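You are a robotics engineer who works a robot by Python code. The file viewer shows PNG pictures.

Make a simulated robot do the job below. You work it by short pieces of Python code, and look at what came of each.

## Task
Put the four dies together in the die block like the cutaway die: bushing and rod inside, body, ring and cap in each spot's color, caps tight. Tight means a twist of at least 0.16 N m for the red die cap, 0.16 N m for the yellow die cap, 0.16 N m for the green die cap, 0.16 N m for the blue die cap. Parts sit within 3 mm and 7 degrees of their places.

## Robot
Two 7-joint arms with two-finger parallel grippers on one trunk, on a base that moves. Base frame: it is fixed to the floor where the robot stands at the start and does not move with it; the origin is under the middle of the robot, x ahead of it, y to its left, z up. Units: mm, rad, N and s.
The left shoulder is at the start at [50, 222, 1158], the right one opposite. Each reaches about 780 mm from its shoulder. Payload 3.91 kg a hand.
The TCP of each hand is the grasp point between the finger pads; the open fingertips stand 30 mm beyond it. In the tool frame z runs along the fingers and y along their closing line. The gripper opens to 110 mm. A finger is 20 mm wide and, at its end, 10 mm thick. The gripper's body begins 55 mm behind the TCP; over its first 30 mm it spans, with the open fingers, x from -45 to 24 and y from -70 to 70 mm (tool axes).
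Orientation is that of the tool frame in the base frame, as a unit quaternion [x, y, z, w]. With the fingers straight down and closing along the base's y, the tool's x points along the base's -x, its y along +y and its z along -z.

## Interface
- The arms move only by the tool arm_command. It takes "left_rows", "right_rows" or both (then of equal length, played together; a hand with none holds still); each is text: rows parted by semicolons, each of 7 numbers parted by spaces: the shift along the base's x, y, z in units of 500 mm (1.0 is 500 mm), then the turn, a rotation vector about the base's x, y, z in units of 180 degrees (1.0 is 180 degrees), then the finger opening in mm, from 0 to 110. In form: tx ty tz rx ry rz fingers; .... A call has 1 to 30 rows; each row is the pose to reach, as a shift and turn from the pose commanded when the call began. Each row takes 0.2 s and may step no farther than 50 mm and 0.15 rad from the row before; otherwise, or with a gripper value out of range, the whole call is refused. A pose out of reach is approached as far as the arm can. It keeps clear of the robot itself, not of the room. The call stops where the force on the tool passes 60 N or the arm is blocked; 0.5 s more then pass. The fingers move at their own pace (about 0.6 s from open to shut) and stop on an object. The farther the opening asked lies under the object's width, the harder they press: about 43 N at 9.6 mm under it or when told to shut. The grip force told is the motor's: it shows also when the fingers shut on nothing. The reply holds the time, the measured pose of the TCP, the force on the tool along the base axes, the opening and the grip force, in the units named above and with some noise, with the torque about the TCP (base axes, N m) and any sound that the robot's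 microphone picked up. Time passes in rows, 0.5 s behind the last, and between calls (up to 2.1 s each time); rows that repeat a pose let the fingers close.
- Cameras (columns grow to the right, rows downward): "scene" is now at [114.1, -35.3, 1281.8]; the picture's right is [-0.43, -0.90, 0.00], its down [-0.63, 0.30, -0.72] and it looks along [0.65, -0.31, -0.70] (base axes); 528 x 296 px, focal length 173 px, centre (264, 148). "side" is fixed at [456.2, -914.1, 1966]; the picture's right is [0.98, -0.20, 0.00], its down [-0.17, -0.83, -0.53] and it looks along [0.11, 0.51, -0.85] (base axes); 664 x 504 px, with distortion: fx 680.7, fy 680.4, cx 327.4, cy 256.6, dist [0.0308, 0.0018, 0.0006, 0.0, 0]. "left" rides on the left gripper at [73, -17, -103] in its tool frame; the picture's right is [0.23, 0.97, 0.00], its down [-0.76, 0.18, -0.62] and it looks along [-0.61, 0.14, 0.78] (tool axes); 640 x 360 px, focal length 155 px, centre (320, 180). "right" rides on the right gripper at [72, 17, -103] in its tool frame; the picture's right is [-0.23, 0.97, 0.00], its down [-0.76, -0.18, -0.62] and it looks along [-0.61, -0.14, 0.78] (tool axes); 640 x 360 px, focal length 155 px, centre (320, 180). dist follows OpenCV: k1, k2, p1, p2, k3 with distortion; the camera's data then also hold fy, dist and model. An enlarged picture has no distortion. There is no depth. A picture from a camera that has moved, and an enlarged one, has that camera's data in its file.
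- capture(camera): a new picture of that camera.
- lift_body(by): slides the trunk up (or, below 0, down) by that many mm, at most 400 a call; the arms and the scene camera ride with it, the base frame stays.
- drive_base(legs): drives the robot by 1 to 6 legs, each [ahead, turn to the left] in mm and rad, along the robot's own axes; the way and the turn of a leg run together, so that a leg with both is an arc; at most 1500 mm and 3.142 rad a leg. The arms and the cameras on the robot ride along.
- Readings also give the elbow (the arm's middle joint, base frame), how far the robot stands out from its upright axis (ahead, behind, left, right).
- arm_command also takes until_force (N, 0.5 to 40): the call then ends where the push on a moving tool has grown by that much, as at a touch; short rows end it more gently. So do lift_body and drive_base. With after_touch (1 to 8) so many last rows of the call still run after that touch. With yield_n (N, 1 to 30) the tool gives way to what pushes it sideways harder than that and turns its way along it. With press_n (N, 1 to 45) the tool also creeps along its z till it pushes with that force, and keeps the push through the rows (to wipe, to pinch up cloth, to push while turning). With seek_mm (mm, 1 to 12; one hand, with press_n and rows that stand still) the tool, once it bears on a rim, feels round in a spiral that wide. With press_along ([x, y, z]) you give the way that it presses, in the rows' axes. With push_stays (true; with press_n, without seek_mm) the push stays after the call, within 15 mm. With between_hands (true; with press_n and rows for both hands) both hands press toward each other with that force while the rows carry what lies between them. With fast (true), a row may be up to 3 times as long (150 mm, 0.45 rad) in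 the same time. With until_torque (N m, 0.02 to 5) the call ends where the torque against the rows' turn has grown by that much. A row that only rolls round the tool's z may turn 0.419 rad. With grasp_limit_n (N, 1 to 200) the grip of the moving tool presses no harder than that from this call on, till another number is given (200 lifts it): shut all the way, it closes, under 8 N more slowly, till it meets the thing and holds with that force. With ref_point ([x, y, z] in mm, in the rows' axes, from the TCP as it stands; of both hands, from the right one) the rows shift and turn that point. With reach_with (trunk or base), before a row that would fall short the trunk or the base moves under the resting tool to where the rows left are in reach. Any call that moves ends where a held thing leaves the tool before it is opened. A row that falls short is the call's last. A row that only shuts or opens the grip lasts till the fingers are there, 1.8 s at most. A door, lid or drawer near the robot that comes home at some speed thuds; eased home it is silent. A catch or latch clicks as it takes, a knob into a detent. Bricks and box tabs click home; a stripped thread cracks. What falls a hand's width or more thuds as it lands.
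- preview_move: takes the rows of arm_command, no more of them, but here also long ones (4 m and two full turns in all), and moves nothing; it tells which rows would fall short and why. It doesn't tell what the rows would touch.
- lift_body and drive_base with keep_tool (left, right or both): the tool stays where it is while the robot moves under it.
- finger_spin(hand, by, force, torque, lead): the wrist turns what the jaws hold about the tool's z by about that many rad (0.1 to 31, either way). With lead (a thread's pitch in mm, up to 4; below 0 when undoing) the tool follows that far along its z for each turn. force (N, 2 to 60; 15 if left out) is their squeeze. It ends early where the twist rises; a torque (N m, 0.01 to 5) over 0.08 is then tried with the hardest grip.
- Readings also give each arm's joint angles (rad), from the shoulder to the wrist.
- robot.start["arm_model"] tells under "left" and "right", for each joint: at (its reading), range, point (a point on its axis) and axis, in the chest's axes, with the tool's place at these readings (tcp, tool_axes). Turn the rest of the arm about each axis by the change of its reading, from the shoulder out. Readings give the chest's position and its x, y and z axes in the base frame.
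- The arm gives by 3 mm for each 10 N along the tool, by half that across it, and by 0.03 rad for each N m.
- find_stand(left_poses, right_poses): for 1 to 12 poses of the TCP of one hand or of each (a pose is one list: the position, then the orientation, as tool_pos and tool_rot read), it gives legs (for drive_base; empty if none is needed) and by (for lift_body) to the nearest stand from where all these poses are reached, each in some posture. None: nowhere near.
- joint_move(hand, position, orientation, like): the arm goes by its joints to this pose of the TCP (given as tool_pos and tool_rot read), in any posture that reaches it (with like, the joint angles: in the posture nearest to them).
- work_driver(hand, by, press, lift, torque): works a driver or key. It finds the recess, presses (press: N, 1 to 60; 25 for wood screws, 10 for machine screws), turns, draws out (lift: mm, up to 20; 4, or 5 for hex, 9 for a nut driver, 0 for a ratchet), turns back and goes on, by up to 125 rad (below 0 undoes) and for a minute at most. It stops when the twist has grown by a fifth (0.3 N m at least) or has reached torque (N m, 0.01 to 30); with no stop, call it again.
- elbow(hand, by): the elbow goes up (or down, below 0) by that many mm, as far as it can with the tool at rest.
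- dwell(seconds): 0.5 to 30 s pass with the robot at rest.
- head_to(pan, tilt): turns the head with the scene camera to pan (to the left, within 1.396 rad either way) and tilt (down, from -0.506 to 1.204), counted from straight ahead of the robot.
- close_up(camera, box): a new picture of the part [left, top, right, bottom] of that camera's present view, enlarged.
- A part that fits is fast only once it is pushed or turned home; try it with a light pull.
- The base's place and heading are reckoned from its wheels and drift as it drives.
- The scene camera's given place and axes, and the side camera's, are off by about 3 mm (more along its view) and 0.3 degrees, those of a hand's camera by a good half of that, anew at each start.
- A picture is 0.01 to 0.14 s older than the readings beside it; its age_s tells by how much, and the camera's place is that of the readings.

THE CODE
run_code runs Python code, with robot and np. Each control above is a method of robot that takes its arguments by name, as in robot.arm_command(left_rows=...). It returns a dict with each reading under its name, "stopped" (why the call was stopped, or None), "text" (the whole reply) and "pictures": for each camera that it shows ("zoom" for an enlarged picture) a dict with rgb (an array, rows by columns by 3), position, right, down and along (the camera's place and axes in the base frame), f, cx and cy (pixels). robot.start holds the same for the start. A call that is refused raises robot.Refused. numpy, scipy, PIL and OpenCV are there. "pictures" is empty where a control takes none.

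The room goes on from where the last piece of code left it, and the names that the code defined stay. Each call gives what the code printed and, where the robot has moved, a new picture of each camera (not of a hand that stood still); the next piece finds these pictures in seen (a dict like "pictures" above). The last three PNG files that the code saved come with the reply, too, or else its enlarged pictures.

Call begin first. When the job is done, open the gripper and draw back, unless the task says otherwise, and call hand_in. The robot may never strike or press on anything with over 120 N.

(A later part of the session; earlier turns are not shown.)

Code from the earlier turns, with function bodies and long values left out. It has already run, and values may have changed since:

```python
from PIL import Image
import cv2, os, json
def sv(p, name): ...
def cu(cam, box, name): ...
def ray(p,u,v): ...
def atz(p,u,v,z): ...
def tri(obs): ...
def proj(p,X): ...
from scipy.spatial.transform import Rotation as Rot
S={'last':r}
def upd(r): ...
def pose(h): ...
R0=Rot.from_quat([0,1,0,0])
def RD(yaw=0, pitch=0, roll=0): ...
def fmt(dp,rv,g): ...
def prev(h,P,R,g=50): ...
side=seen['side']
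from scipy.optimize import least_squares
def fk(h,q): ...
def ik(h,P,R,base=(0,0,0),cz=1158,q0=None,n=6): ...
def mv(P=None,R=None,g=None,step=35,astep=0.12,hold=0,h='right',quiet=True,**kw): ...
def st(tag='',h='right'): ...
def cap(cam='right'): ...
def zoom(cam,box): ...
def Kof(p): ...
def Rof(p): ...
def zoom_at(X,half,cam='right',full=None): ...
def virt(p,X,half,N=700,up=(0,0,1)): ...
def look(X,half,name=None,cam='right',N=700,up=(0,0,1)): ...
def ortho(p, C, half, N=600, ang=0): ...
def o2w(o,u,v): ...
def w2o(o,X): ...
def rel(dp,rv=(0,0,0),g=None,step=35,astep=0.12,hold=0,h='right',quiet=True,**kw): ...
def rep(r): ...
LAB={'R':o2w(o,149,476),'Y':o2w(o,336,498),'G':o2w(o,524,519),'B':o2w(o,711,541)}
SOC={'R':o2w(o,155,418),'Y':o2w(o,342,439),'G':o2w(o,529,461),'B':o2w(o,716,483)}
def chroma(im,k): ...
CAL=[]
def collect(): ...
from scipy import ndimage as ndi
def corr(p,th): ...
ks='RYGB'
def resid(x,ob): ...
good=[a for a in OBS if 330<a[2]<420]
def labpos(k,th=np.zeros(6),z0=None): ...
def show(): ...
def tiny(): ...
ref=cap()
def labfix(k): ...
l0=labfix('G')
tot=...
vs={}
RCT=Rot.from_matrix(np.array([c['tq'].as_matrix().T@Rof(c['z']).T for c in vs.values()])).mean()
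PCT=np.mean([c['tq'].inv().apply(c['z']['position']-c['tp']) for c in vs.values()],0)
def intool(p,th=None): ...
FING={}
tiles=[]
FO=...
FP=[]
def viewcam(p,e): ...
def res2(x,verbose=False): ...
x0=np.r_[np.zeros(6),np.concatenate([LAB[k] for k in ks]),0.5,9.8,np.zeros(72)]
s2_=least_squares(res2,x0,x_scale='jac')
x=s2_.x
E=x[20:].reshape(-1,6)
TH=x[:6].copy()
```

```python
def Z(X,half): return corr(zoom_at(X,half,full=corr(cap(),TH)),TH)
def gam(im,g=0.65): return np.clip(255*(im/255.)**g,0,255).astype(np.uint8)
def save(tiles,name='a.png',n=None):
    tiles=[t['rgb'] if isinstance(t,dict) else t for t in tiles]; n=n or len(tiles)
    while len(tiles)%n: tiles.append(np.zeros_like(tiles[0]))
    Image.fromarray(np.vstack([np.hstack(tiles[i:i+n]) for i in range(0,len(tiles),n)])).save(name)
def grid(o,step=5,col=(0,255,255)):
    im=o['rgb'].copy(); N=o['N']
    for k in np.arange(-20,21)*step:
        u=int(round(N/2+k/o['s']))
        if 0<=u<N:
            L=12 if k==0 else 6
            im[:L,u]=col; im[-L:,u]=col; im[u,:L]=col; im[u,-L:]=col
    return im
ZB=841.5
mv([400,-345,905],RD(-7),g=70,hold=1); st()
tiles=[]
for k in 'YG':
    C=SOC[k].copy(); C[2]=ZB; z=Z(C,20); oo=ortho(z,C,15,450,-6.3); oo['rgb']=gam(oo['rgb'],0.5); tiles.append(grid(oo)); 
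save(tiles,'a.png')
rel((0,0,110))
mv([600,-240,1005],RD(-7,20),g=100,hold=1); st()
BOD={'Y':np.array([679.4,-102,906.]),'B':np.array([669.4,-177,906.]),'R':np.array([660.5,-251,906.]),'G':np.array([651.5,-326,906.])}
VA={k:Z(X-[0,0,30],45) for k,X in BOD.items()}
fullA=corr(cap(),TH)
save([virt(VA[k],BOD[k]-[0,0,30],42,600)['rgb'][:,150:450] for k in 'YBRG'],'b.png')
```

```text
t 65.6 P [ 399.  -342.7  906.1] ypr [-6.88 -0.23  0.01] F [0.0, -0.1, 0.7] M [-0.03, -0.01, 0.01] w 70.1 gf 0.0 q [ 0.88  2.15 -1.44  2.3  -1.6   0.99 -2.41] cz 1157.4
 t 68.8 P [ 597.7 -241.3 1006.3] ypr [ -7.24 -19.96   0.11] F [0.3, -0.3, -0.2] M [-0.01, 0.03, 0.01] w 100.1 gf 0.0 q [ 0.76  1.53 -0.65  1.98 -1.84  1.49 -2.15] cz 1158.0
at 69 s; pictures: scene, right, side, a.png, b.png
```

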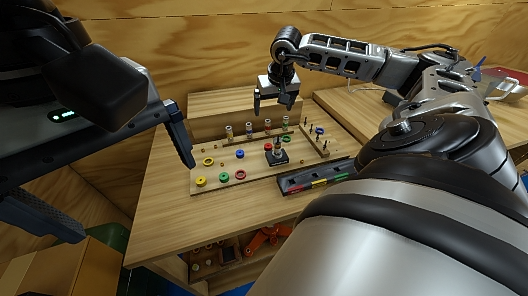

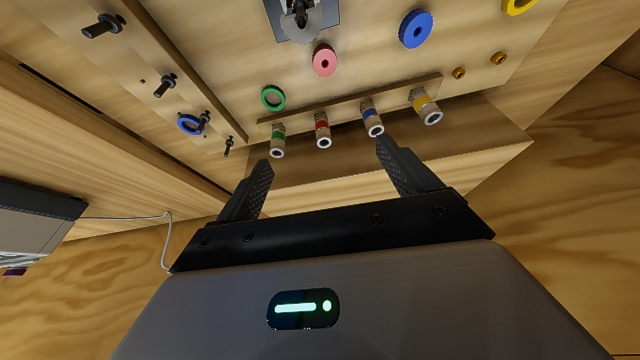

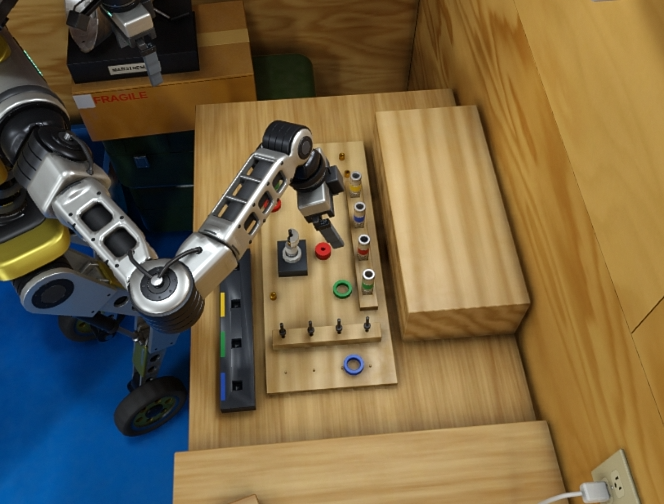

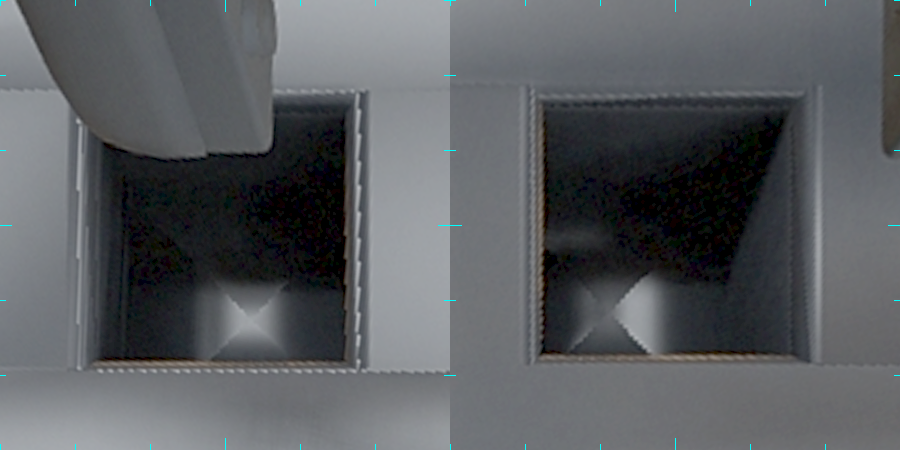

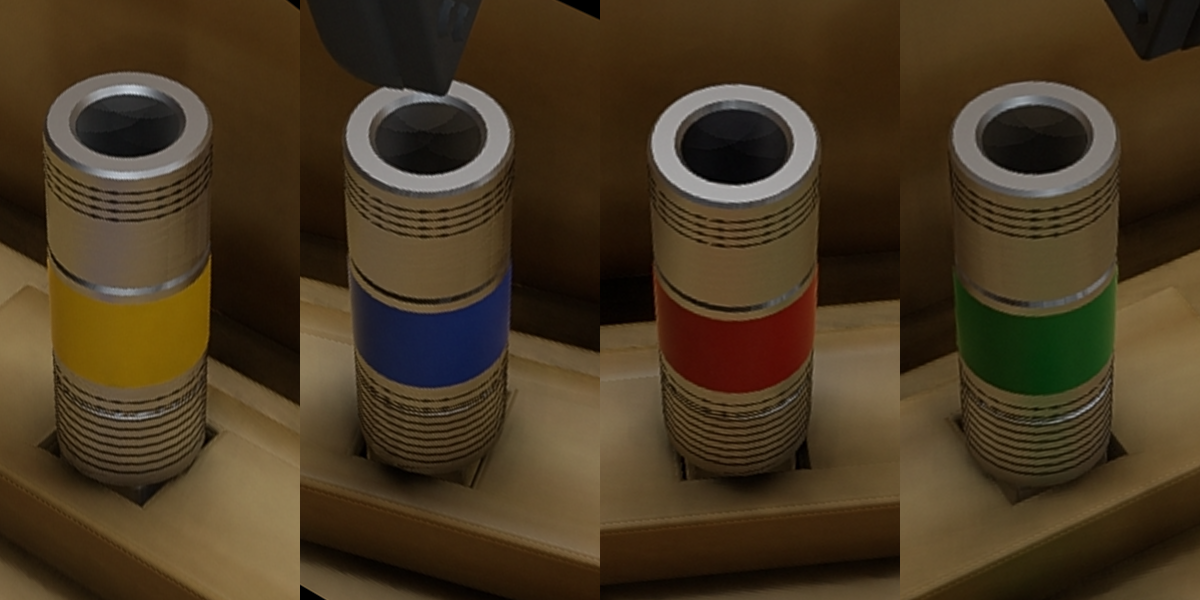

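```python
mv([640,-230,1005],RD(-97),g=100,hold=1); st()
VB={k:Z(X,25) for k,X in BOD.items()}
fullB=corr(cap(),TH)
save([grid(ortho(V[k],BOD[k],15,300)) for V in (VA,VB) for k in 'YBRG'],'a.png',4)
```

```text
t 72.0 P [ 640.  -227.3 1003.3] ypr [-97.06  -0.01  -0.16] F [0.9, 0.7, -0.5] M [0.02, -0.03, 0.04] w 100.1 gf 0.1 q [ 1.07  1.16 -0.76  1.48 -1.8   1.89 -0.82] cz 1157.7
at 72 s; pictures: scene, right, side, a.png
```

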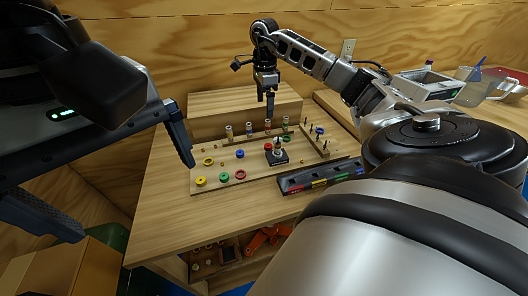

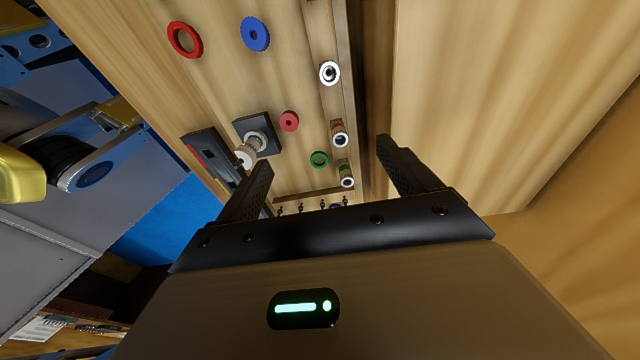

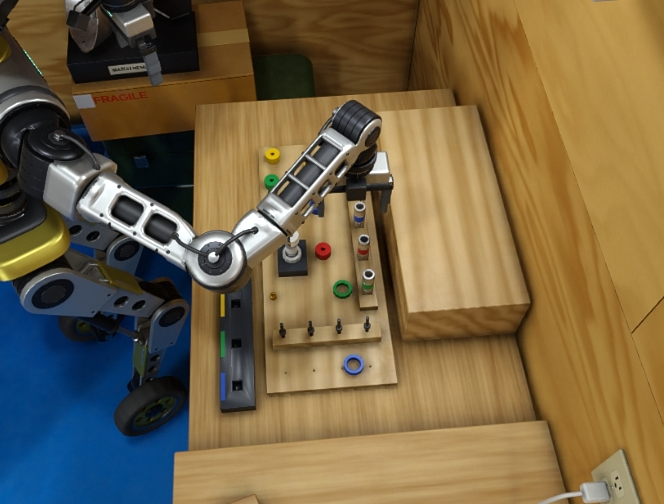

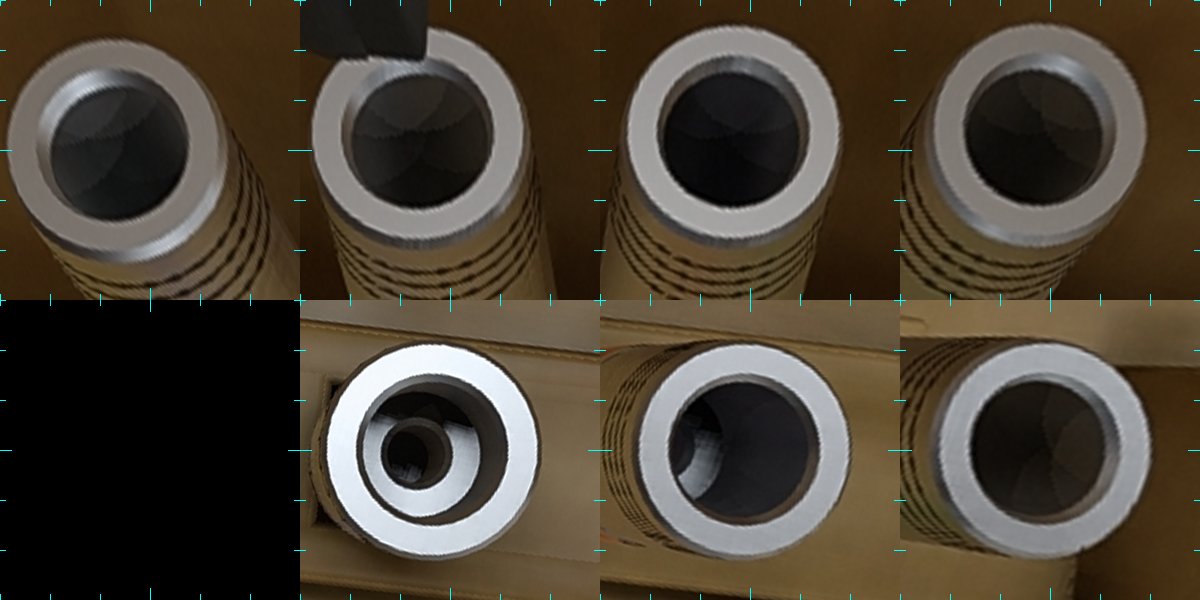

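```python
def findc(p,C,radii,search=5,N=None,ang=0,signs=None):
    half=max(radii)+search+2; s=0.1; N=int(round(2*half/s)); half=N*s/2
    o=ortho(p,C,half,N,ang); f=cv2.GaussianBlur(np.sqrt(o['rgb'].astype(np.float32)/255),(0,0),1.5)
    gx=cv2.Sobel(f,cv2.CV_32F,1,0); gy=cv2.Sobel(f,cv2.CV_32F,0,1)
    Jxx=(gx*gx).sum(2);Jyy=(gy*gy).sum(2);Jxy=(gx*gy).sum(2); m2=Jxx+Jyy+1e-9; m=np.sqrt(m2); w=m/(m+0.15)
    A=(w*(Jxx-Jyy)/m2).astype(np.float32); B=(w*2*Jxy/m2).astype(np.float32)
    K=int(max(radii)/s)+6; yy,xx=np.mgrid[-K:K+1,-K:K+1]; rr=np.hypot(xx,yy); t=np.arctan2(yy,xx)
    W=sum(np.exp(-0.5*((rr-r/s)/1.2)**2)/r for r in radii); W/=W.sum()
    sc=cv2.filter2D(A,-1,(W*np.cos(2*t)).astype(np.float32))+cv2.filter2D(B,-1,(W*np.sin(2*t)).astype(np.float32))
    yy,xx=np.mgrid[:N,:N]; sc[np.hypot(xx-N/2,yy-N/2)>search/s]=-1
    v,u=np.unravel_index(np.argmax(sc),sc.shape); X=o2w(o,u+.5,v+.5)
    im=o['rgb'].copy(); im=gam(im,0.75)
    for r in radii:
        for a in np.linspace(0,2*np.pi,36,endpoint=False): cv2.circle(im,(int(round(u+r/s*np.cos(a))),int(round(v+r/s*np.sin(a)))),1,(255,0,255),-1)
    return X,float(sc[v,u]),im
def rs_(im,n=240): return cv2.resize(im,(n,n),interpolation=cv2.INTER_AREA)
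RB=(10.55,7.6)
for k in 'BRG':
    ob=[]
    for V in (VA,VB):
        X,sc,im=findc(V[k],BOD[k],RB); ob.append((V[k],*proj(V[k],X))); print(k,X,round(sc,2))
    print('  tri',*tri(ob))
print(findc(VA['Y'],BOD['Y'],RB)[:2])
print('box corner',tri([(fullA,533,142),(side,376,112)]), tri([(fullA,252,193),(side,410,315)]))
tiny()
```

```text
B [ 671.1 -173.7  906. ] 0.7
B [ 669.4 -175.2  906. ] 0.87
  tri [ 669.21 -174.58  908.06] [0.46, 0.46]
R [ 662.3 -249.3  906. ] 0.83
R [ 660.5 -250.4  906. ] 0.83
  tri [ 660.49 -249.12  908.1 ] [0.29, 0.29]
G [ 653.6 -325.   906. ] 0.7
G [ 651.6 -325.5  906. ] 0.78
  tri [ 651.75 -323.67  908.11] [0.06, 0.06]
(array([679.9, -98.2, 906. ]), 0.7121529579162598)
box corner (array([753.49,  32.25, 935.01]), [1.62, 1.62]) (array([ 708.16, -421.02,  921.52]), [7.18, 7.18])
at 72 s; pictures: t.png
```

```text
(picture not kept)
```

```python
def tool_of(raw):
    Rt=Rot.from_matrix(Rof(raw).T)*RCT.inv(); return np.array(raw['position'])-Rt.apply(PCT),Rt
def tpose():
    raw=cap(); P,Rt=tool_of(raw); p,q=pose('right')
    return 0.65*P+0.35*p,Rt
def ZT(X,half):
    # enlarged picture, with the camera put at the best estimate of the tool pose
    raw=cap(); P0,Rt=tool_of(raw); P=0.65*P0+0.35*pose('right')[0]
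    def fix(p):
        q=dict(p); q['position']=P+Rt.apply(PCT); q['right'],q['down'],q['along']=(Rt*RCT).as_matrix().T; return corr(q,TH)
    return fix(zoom_at(X,half,full=fix(raw))),P,Rt
def go(P=None,R=None,g=None,**kw):
    p,q=tpose()
    return rel(np.zeros(3) if P is None else np.array(P,float)-p, np.zeros(3) if R is None else (R*q.inv()).as_rotvec(),g,**kw)
def ypr(R): return (R*R0.inv()).as_euler('ZYX',degrees=True)
def servo(X,radii,zt,R,off=(0,0),tol=0.45,n=5,search=5,finder=None):
    # bring the tool point off (tool x,y) over the circle near X; TCP at height zt
    X=np.array(X,float)
    for i in range(n):
        z,P,Rt=ZT(X,max(radii)+8)
        X,sc,im=(finder or findc)(z,X,radii,search)
        want=X-R.apply([off[0],off[1],0]); want[2]=zt
        e=want-P; er=(R*Rt.inv()).as_rotvec()
        print(' servo',i,'X',X,'sc %.2f'%sc,'err',e,'rot',np.degrees(er))
        if sc<0.3: print('LOW SCORE'); break
        if np.hypot(*e[:2])<tol and np.linalg.norm(er)<0.009 or i==n-1: break
        if abs(e[2])<1.2: e[2]=0
        rel(e,er if np.linalg.norm(er)>0.005 else (0,0,0),hold=1)
    return X,P,im
YB=-96.3
BOD={'Y':np.array([677.9,-100,908.1]),'B':np.array([669.2,-174.9,908.1]),'R':np.array([660.5,-249.3,908.1]),'G':np.array([651.7,-323.9,908.1])}
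go([*BOD['R'][:2],952],RD(YB),g=44,hold=1)
X,P,im=servo(BOD['R'],RB,952,RD(YB)); st(); save([im])
```

```text
servo 0 X [ 659.9 -249.6  908.1] sc 0.55 err [ 1.29  1.11 -0.53] rot [ 0.16 -0.03 -0.12]
 servo 1 X [ 659.9 -248.6  908.1] sc 0.55 err [-0.51 -0.3  -0.91] rot [ 0.12  0.01 -0.12]
 servo 2 X [ 659.7 -248.9  908.1] sc 0.54 err [-0.6  -0.53 -0.99] rot [ 0.11  0.02 -0.09]
 servo 3 X [ 659.5 -249.4  908.1] sc 0.54 err [ 0.55  0.12 -0.95] rot [ 0.11 -0.05 -0.04]
 servo 4 X [ 659.7 -248.8  908.1] sc 0.52 err [-0.4   0.24  1.04] rot [ 0.11 -0.06 -0.13]
 t 74.9 P [ 660.7 -249.8  952.3] ypr [-96.16  -0.09  -0.08] F [-0.1, 0.4, 0.0] M [0.0, 0.0, 0.02] w 44.1 gf 0.0 q [ 1.    1.15 -0.8   1.35 -1.85  1.75 -0.95] cz 1157.7
at 75 s; pictures: scene, right, side, a.png
```

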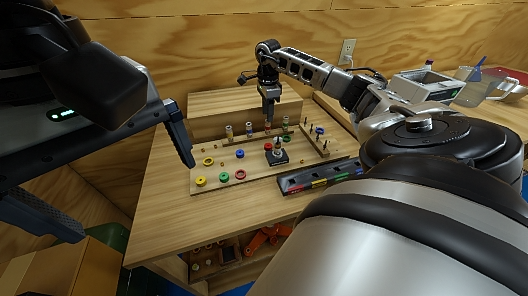

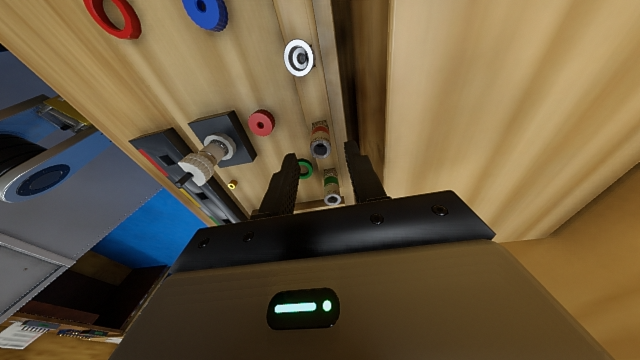

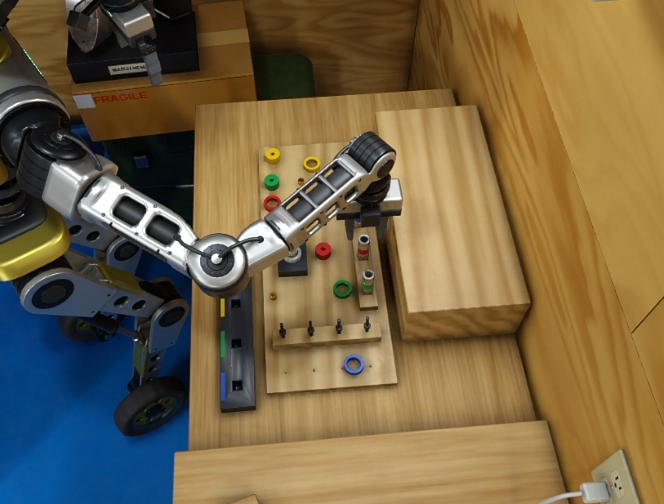

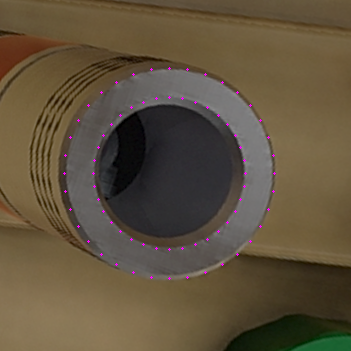

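```python
rel([0,0,910-P[2]],step=15,hold=1,until_force=8); st('down')
X,P,im=servo(X,RB,910,RD(YB),tol=0.7,n=3)
rel([0,0,0],g=0,hold=3); st('grip')
z,P,Rt=ZT(X,20); X2,sc,im2=findc(z,X,RB); print('in tool',Rt.inv().apply(X2-P),sc)
rel([0,0,25],step=8,hold=2,until_force=10); st('lift')
z,P,Rt=ZT(P+[0,0,-20],45); v=virt(z,P+[0,0,-45],45,600)
zs=zoom_at(P+[0,0,-55],30,'side'); vs_=virt(zs,P+[0,0,-55],45,600)
save([v,vs_])
```

```text
down t 77.0 P [ 660.4 -249.4  911.3] ypr [-96.16  -0.09  -0.08] F [-0.1, 0.4, 0.0] M [0.01, 0.03, 0.01] w 44.1 gf 0.0 q [ 0.92  1.14 -0.82  1.33 -1.85  1.65 -0.95] cz 1157.7
 servo 0 X [ 660.8 -248.8  908.1] sc 0.50 err [-0.23  0.5  -1.12] rot [ 0.12  0.01 -0.1 ]
grip t 78.2 P [ 660.3 -249.3  911.2] ypr [-96.16  -0.09  -0.08] F [0.7, 0.3, -0.9] M [-0.03, -0.03, -0.03] w 21.1 gf 43.0 q [ 0.92  1.14 -0.82  1.33 -1.85  1.65 -0.95] cz 1157.7
in tool [0.2  0.26 2.93] 0.5112126469612122
lift t 79.8 P [ 660.2 -249.3  937.5] ypr [-96.16  -0.09  -0.08] F [-0.5, 1.0, -1.4] M [-0.03, 0.02, 0.03] w 21.1 gf 42.5 q [ 0.97  1.15 -0.81  1.35 -1.85  1.71 -0.95] cz 1157.7
at 80 s; pictures: scene, right, side, a.png
```

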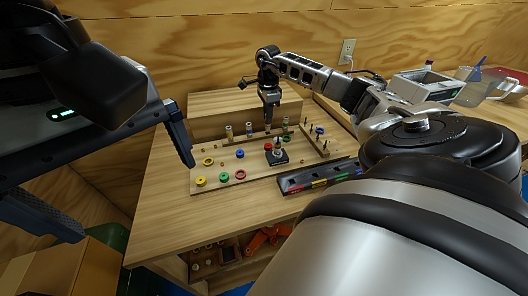

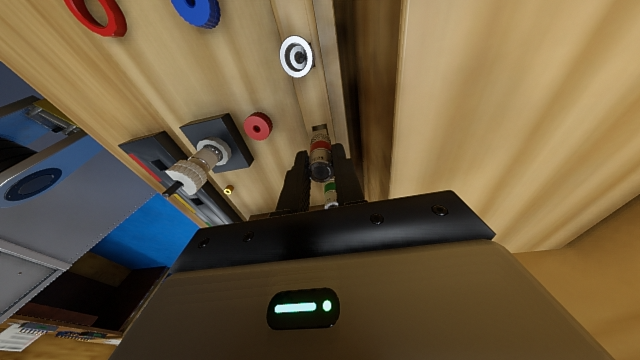

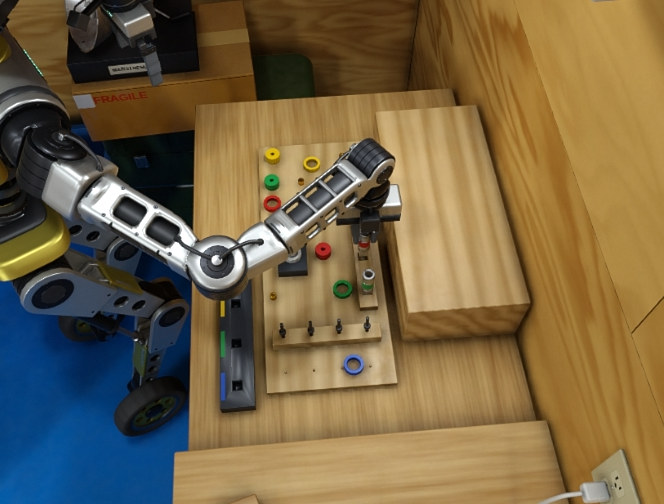

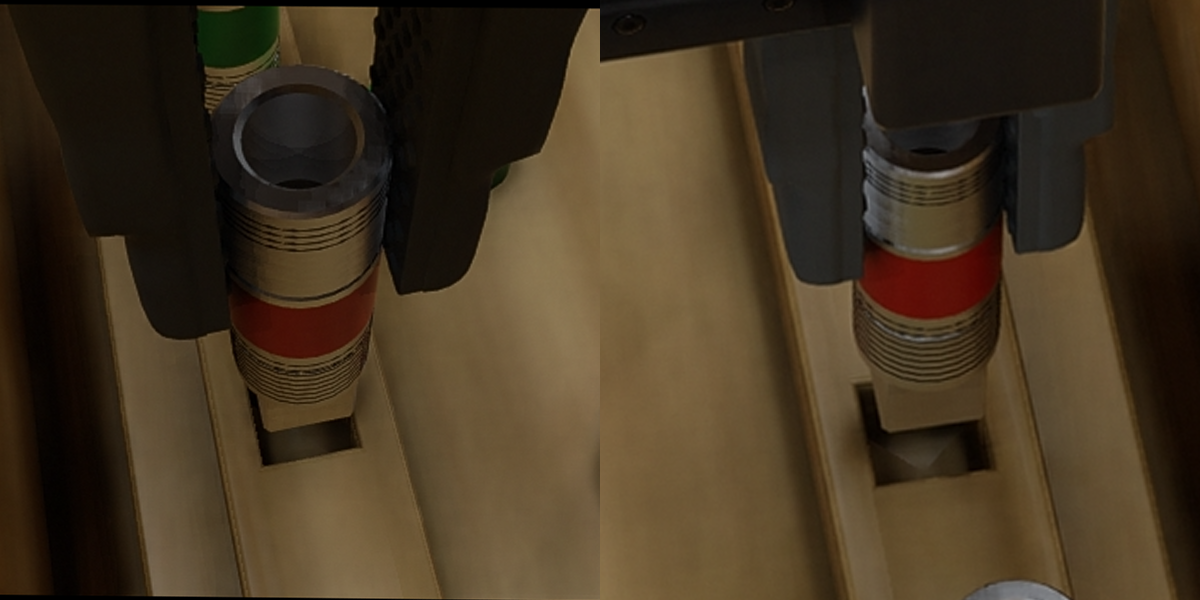

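```python
def ZH(X,half):
    # enlarged picture in the hand's frame (TCP at the origin, fingers down, camera on the -x side)
    def fix(p):
        q=dict(p); q['position']=R0.apply(PCT); q['right'],q['down'],q['along']=(R0*RCT).as_matrix().T; return corr(q,TH)
    return fix(zoom_at(X,half,full=fix(cap())))
for k in SOC: SOC[k][2]=ZB
go([640,-249,1045])
go([*SOC['R'][:2],1045],RD(YB)); st()
go([*SOC['R'][:2],935],RD(YB),step=25,hold=1); st()
zh=ZH([0,0,-70],20); oh=ortho(zh,[0,0,-79],15,600); oh['rgb']=gam(oh['rgb'])
z,P,Rt=ZT(SOC['R'],20); os_=ortho(z,SOC['R'],15,600,YB); os_['rgb']=gam(os_['rgb'],0.5); print(P,ypr(Rt))
save([grid(oh),grid(os_)])
```

```text
t 83.0 P [ 415.8 -220.9 1044.5] ypr [-96.16   0.41   0.06] F [0.4, -0.8, -1.7] M [-0.01, 0.03, -0.04] w 21.1 gf 42.6 q [ 1.1   1.82 -0.81  2.4  -1.27  1.68 -0.38] cz 1158.0
 t 84.4 P [ 415.8 -221.1  935.9] ypr [-96.16  -0.17  -0.15] F [0.5, -0.7, -2.5] M [-0.01, -0.02, 0.0] w 21.1 gf 42.6 q [ 0.89  1.8  -1.11  2.44 -1.63  1.33 -0.35] cz 1158.0
[ 415.76 -220.92  935.4 ] [-96.16  -0.23  -0.18]
at 84 s; pictures: scene, right, side, a.png
```

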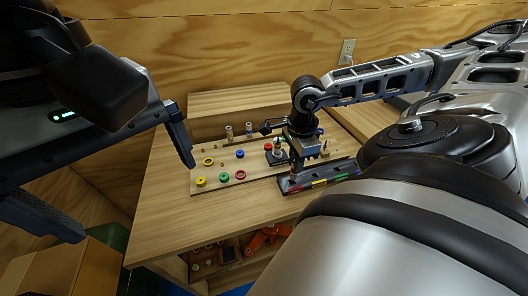

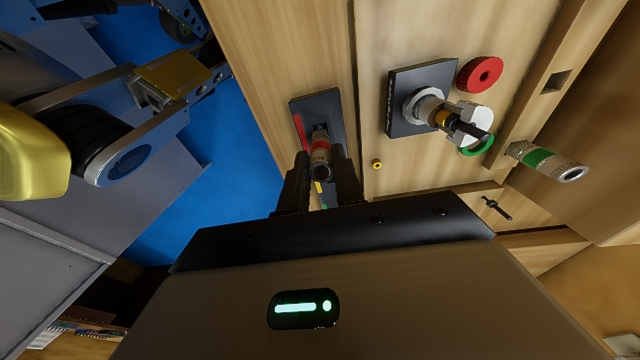

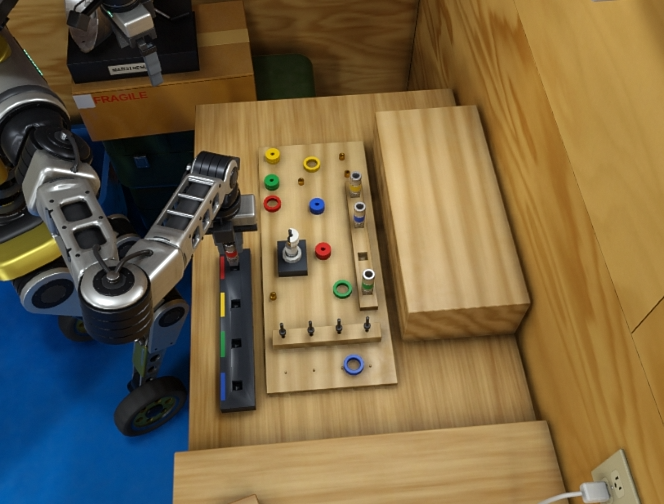

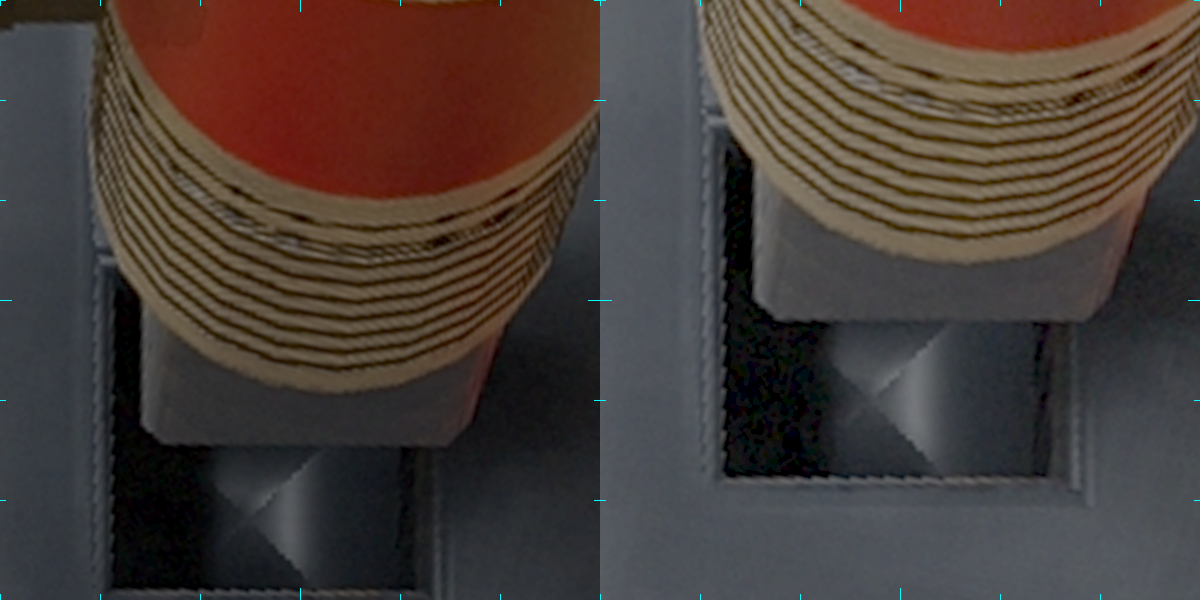

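```python
rel([0,0,-11],step=6,hold=1,until_force=5); st()
z,P,Rt=ZT(SOC['R'],20); os_=ortho(z,SOC['R'],15,450,YB); os_['rgb']=gam(os_['rgb'],0.5); print(P,ypr(Rt)); t1=grid(os_)
r=rel([0,0,-24],step=2,until_force=6); st()
z,P,Rt=ZT(SOC['R'],20); os_=ortho(z,SOC['R'],15,450,YB); os_['rgb']=gam(os_['rgb'],0.5); print(P,ypr(Rt))
save([t1,grid(os_)])
```

```text
t 85.3 P [ 414.9 -220.1  924.8] ypr [-96.16  -0.17  -0.15] F [-0.3, 0.6, -1.1] M [0.0, 0.01, 0.03] w 21.1 gf 42.7 q [ 0.87  1.79 -1.14  2.44 -1.67  1.3  -0.34] cz 1158.0
[ 414.9  -221.55  925.58] [-96.25  -0.27  -0.25]
STOPPED: stopped in row 12 (right hand): the force on the tool changed by as much as was asked; the commanded pose now lies on the row's line, as far along as the tool got
  >> ["stopped in row 12 (right hand): the force on the tool changed by as much as was asked; the commanded pose now lies on the row's line, as far along as the tool got"]
 t 88.3 P [ 416.2 -219.8  905.7] ypr [-96.16  -0.17  -0.15] F [0.4, -0.3, -0.7] M [0.03, -0.01, 0.01] w 21.1 gf 42.7 q [ 0.83  1.76 -1.18  2.42 -1.74  1.25 -0.32] cz 1158.0
[ 415.87 -219.47  905.04] [-96.23  -0.11  -0.17]
at 88 s; pictures: scene, right, side, a.png
```

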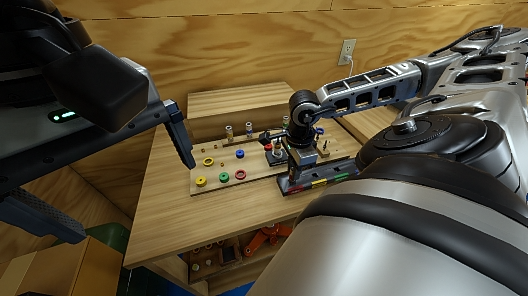

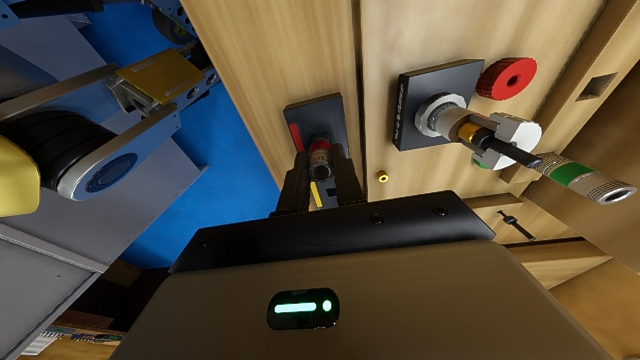

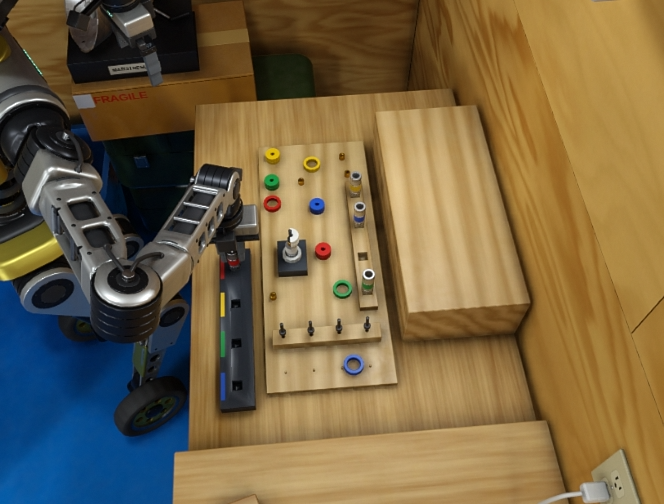

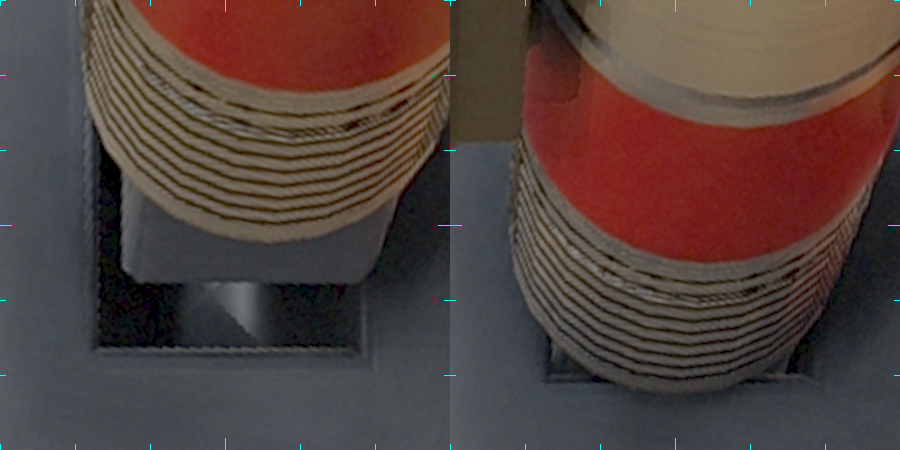

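```python
def rep(r):
    extra=[l[:150] for l in r['text'].split('\n') if not any(l.startswith(k) for k in ('time','left_','right_','trunk','robot x','stands','chest','head pan','right joints allow'))]
    if extra: print('  >>',[e[:60] if 'commanded pose' in e or 'as much as was asked' in e else e for e in extra])
    elif r['stopped']: print('STOPPED',r['stopped'])
def st(tag='',h='right'):
    r=S['last']; p,q=pose(h); e=ypr(q)
    print(tag,'P',p,'ypr',e.round(1),'F',r[h+'_ft_force'],'M',r[h+'_moment'],'w',r[h+'_gripper_width'],'gf',r[h+'_grasp_force'])
ZD=902.3
DIE={}
rel([0,0,0],g=44,hold=2); rel([0,0,45],step=20,hold=1)
z,P,Rt=ZT([*SOC['R'][:2],ZD],20); X,sc,imR=findc(z,[*SOC['R'][:2],ZD],RB); print('R top',X,sc); DIE['R']=X
def pick_body(k):
    p,_=tpose(); go([p[0],p[1],1000]); go([*BOD[k][:2],1000],RD(YB),g=44); go([*BOD[k][:2],950],RD(YB),hold=1)
    X,P,im=servo(BOD[k],RB,950,RD(YB),tol=0.8,n=3)
    r=rel([0,0,911-P[2]],step=15,hold=1,until_force=8); assert not r['stopped']
    X,P,im=servo(X,RB,911,RD(YB),tol=0.6,n=4)
    rel([0,0,0],g=0,hold=3); st('grip')
    z,P,Rt=ZT(X,20); X2,sc,im2=findc(z,X,RB); off=Rt.inv().apply(X2-P); print('in tool',off,sc)
    r=rel([0,0,25],step=8,hold=1,until_force=10); assert not r['stopped']
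    go([*BOD[k][:2],1045]); go([*SOC[k][:2],1045],RD(YB)); go([*SOC[k][:2],928],RD(YB),step=25,hold=1); st()
    return off
def look_socket(k):
    zh=ZH([0,0,-70],20); oh=ortho(zh,[0,0,-79],15,450); oh['rgb']=gam(oh['rgb'])
    z,P,Rt=ZT(SOC[k],20); os_=ortho(z,SOC[k],15,450,YB); os_['rgb']=gam(os_['rgb'],0.5); print(P,ypr(Rt),'SOC',SOC[k])
    return [grid(oh),grid(os_)]
off=pick_body('Y'); save(look_socket('Y')+[rs_(imR,450)])
```

```text
R top [ 416.41 -219.34  902.3 ] 0.5054181218147278
 servo 0 X [ 678.  -100.3  908.1] sc 0.72 err [-1.36  0.67  0.36] rot [-0.24  0.21  0.51]
 servo 1 X [678.  -98.3 908.1] sc 0.74 err [ 0.09 -0.53 -0.15] rot [ 0.11 -0.03 -0.38]
 servo 0 X [ 678.1 -100.6  908.1] sc 0.47 err [ 0.93 -0.69  0.46] rot [ 0.22 -0.02 -0.44]
 servo 1 X [ 678.  -100.3  908.1] sc 0.48 err [ 0.05  0.18 -0.18] rot [-0.18  0.24  0.11]
grip P [678.1 -99.3 911.1] ypr [-96.5   0.2   0.1] F [-0.2, 0.4, 0.8] M [0.06, 0.06, 0.01] w 21.1 gf 43.4
in tool [0.31 0.22 3.02] 0.5007226467132568
 P [ 406.4 -298.1  927.3] ypr [-96.3   0.1  -0.1] F [-0.1, 0.8, -1.2] M [-0.02, -0.01, 0.03] w 21.1 gf 42.9
[ 406.89 -298.3   927.27] [-96.37   0.06  -0.16] SOC [ 406.64 -299.4   841.5 ]
at 105 s; pictures: scene, right, side, a.png
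```

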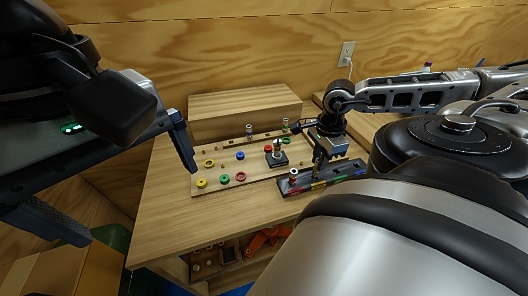

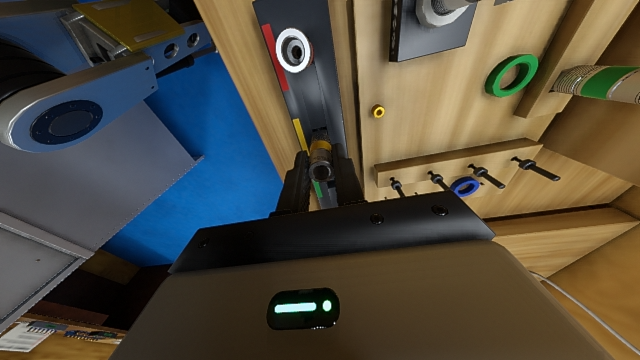

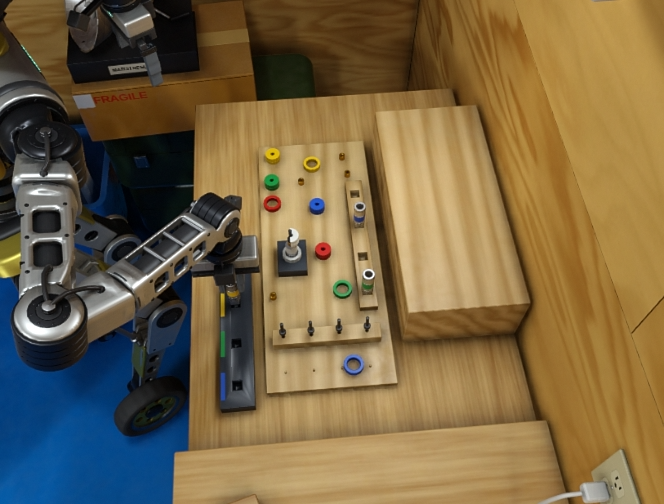

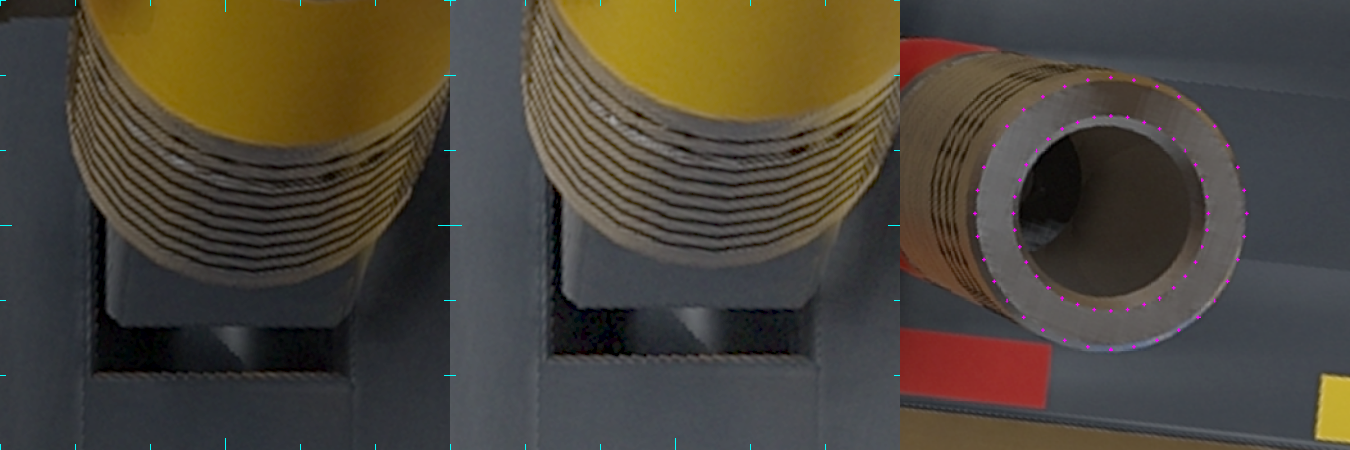

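```python
def seat_body(k,d=(0,0)):
    rel([d[0],d[1],-3],hold=1,until_force=5)
    r=rel([0,0,-26],step=2,until_force=6); st('seat')
    P,_=tpose(); print(P)
    if not(903<P[2]<907.5): print('NOT SEATED'); return None
    rel([0,0,0],g=44,hold=2); rel([0,0,45],step=20,hold=1)
    C=[*SOC[k][:2],ZD]; z,P,Rt=ZT(C,20); X,sc,im=findc(z,C,RB); print(k,'top',X,sc); DIE[k]=X
    return im
im=seat_body('Y',(-0.2,-0.7))
if im is not None:
    off=pick_body('G'); save(look_socket('G')+[rs_(im,450)])
```

```text
>> ['stopped in row 13 (right hand): the force on the tool change']
seat P [ 407.4 -298.7  904.5] ypr [-96.3   0.1   0.1] F [0.3, -0.3, 1.5] M [-0.03, -0.02, -0.01] w 21.1 gf 43.2
[ 406.3  -298.4   904.58]
Y top [ 406.74 -299.3   902.3 ] 0.47598975896835327
 servo 0 X [ 650.8 -322.8  908.1] sc 0.57 err [0.58 0.57 1.1 ] rot [0.58 0.09 0.05]
 servo 1 X [ 651.1 -323.6  908.1] sc 0.59 err [-0.26 -0.91  0.48] rot [-0.13 -0.07  0.16]
 servo 2 X [ 651.  -324.2  908.1] sc 0.58 err [-0.19 -0.72  0.31] rot [-0.05 -0.01  0.06]
 servo 0 X [ 650.9 -324.2  908.1] sc 0.59 err [ 0.01 -1.48 -1.32] rot [-0.09 -0.06  0.09]
 servo 1 X [ 650.7 -323.   908.1] sc 0.55 err [-0.36  0.61  1.04] rot [-0.17 -0.07  0.12]
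 servo 2 X [ 651.4 -323.2  908.1] sc 0.53 err [0.69 0.33 1.42] rot [-0.22 -0.06  0.03]
 servo 3 X [ 651.7 -323.1  908.1] sc 0.52 err [0.71 0.14 0.46] rot [-0.05 -0.04  0.02]
grip P [ 651.1 -322.4  911. ] ypr [-96.3   0.2  -0.2] F [0.4, 0.1, -0.3] M [-0.02, -0.02, -0.02] w 21.2 gf 42.4
in tool [-0.13  0.18  2.59] 0.4875835180282593
 P [ 398.5 -378.1  926.3] ypr [-96.   -0.2   0.2] F [-0.8, 0.3, -2.3] M [0.01, 0.0, -0.01] w 21.2 gf 43.0
[ 398.24 -377.44  925.42] [-96.    -0.02   0.23] SOC [ 397.36 -378.36  841.5 ]
at 128 s; pictures: scene, right, side, a.png
```

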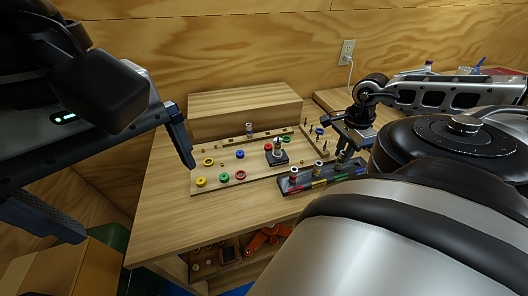

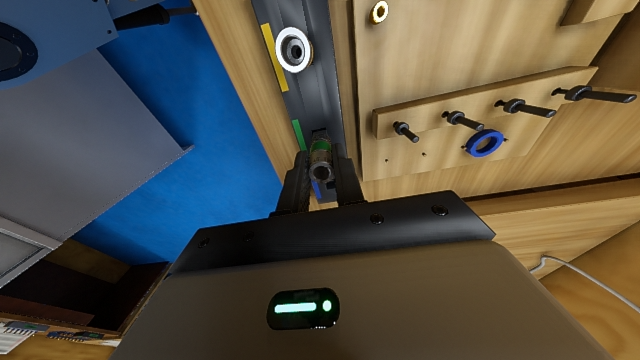

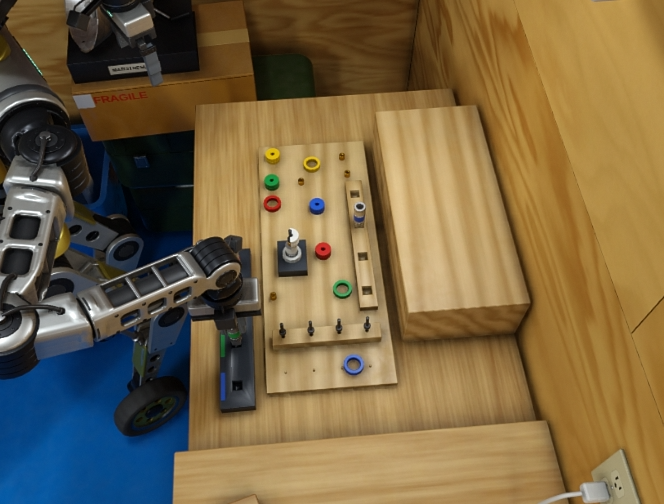

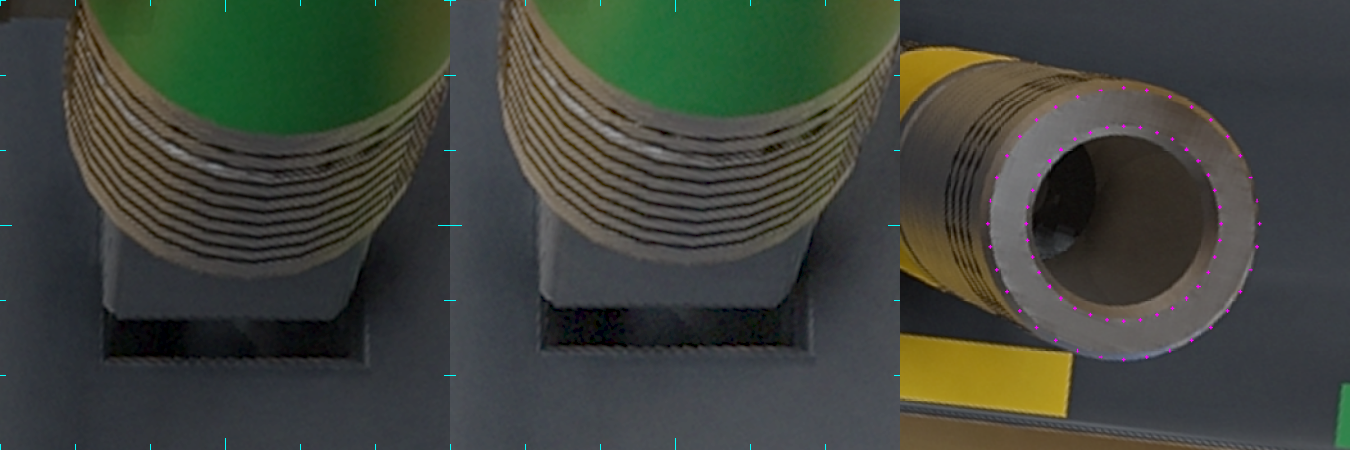

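```python
im=seat_body('G',(-0.9,-0.6))
if im is not None:
    off=pick_body('B'); save(look_socket('B')+[rs_(im,450)])
```

```text
>> ['stopped in row 12 (right hand): the force on the tool change']
seat P [ 397.3 -377.5  905.1] ypr [-96.    0.    0.2] F [-0.1, 0.1, 0.5] M [0.05, 0.01, 0.02] w 21.2 gf 43.0
[ 397.25 -379.01  905.04]
G top [ 397.46 -379.46  902.3 ] 0.49369004368782043
 servo 0 X [ 667.6 -175.   908.1] sc 0.68 err [-1.05  0.85 -0.4 ] rot [0.15 0.05 0.08]
 servo 1 X [ 668.7 -174.7  908.1] sc 0.69 err [-0.45 -0.49 -0.7 ] rot [0.11 0.13 0.16]
 servo 0 X [ 669.  -174.6  908.1] sc 0.47 err [ 0.23 -0.09  1.42] rot [0.11 0.12 0.03]
grip P [ 667.7 -175.1  909.3] ypr [-96.5  -0.1  -0.2] F [0.3, 0.1, -0.5] M [0.0, -0.04, -0.02] w 21.2 gf 42.8
in tool [0.13 0.29 1.29] 0.521919846534729
 P [ 386.1 -459.2  931.7] ypr [-96.3  -0.1   0.2] F [0.6, 0.2, -1.7] M [0.01, 0.0, -0.01] w 21.2 gf 43.2
[ 385.82 -459.14  931.36] [-96.42  -0.13   0.23] SOC [ 388.07 -457.31  841.5 ]
at 148 s; pictures: scene, right, side, a.png
```

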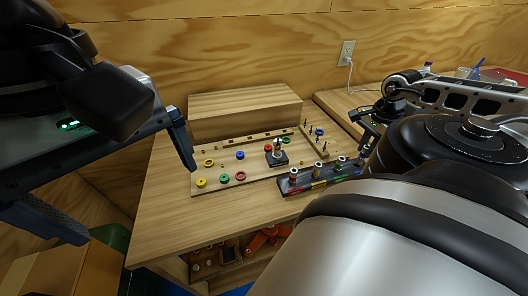

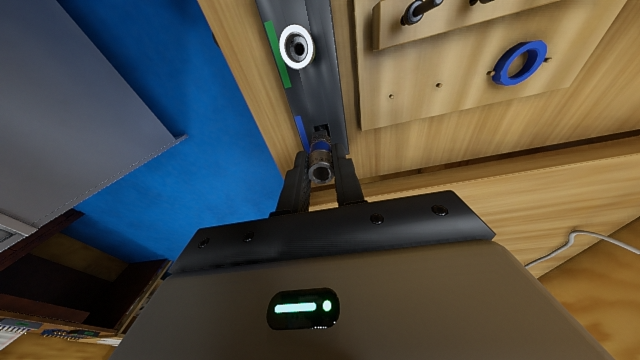

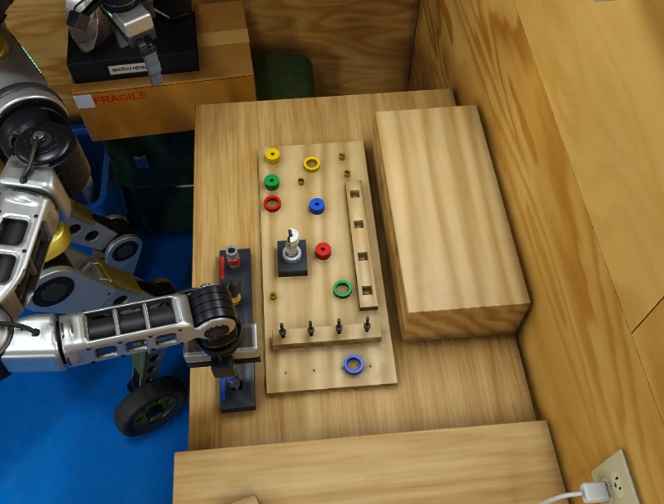

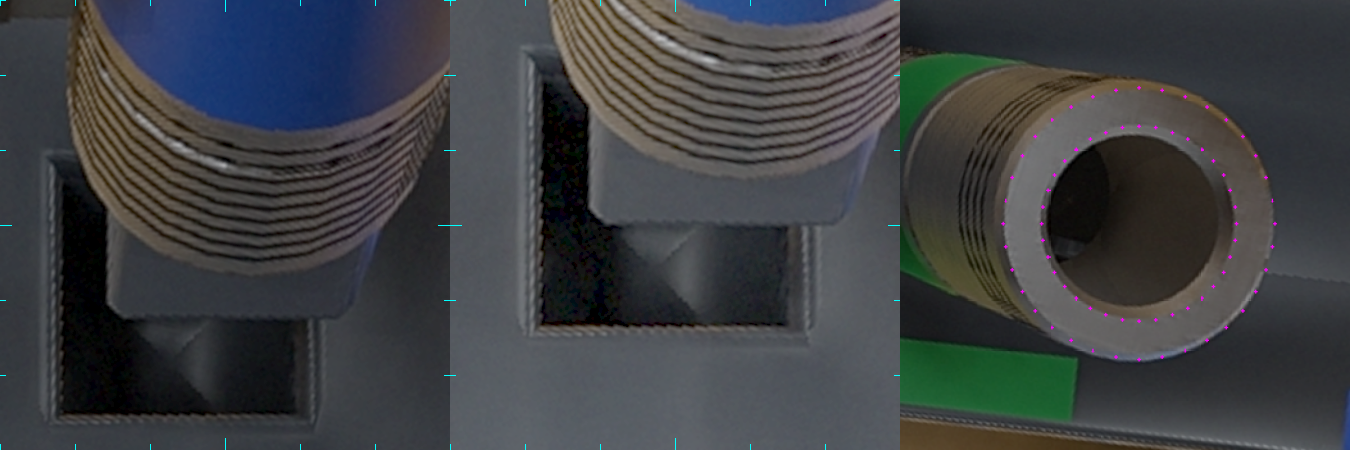

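```python
SOC['B'][:2]=[388.0,-459.4]
rel([2.4,-0.2,-7],hold=1); save(look_socket('B'))
```

```text
[ 388.57 -457.24  924.84] [-96.36  -0.1    0.26] SOC [ 388.  -459.4  841.5]
at 149 s; pictures: scene, right, side, a.png
```

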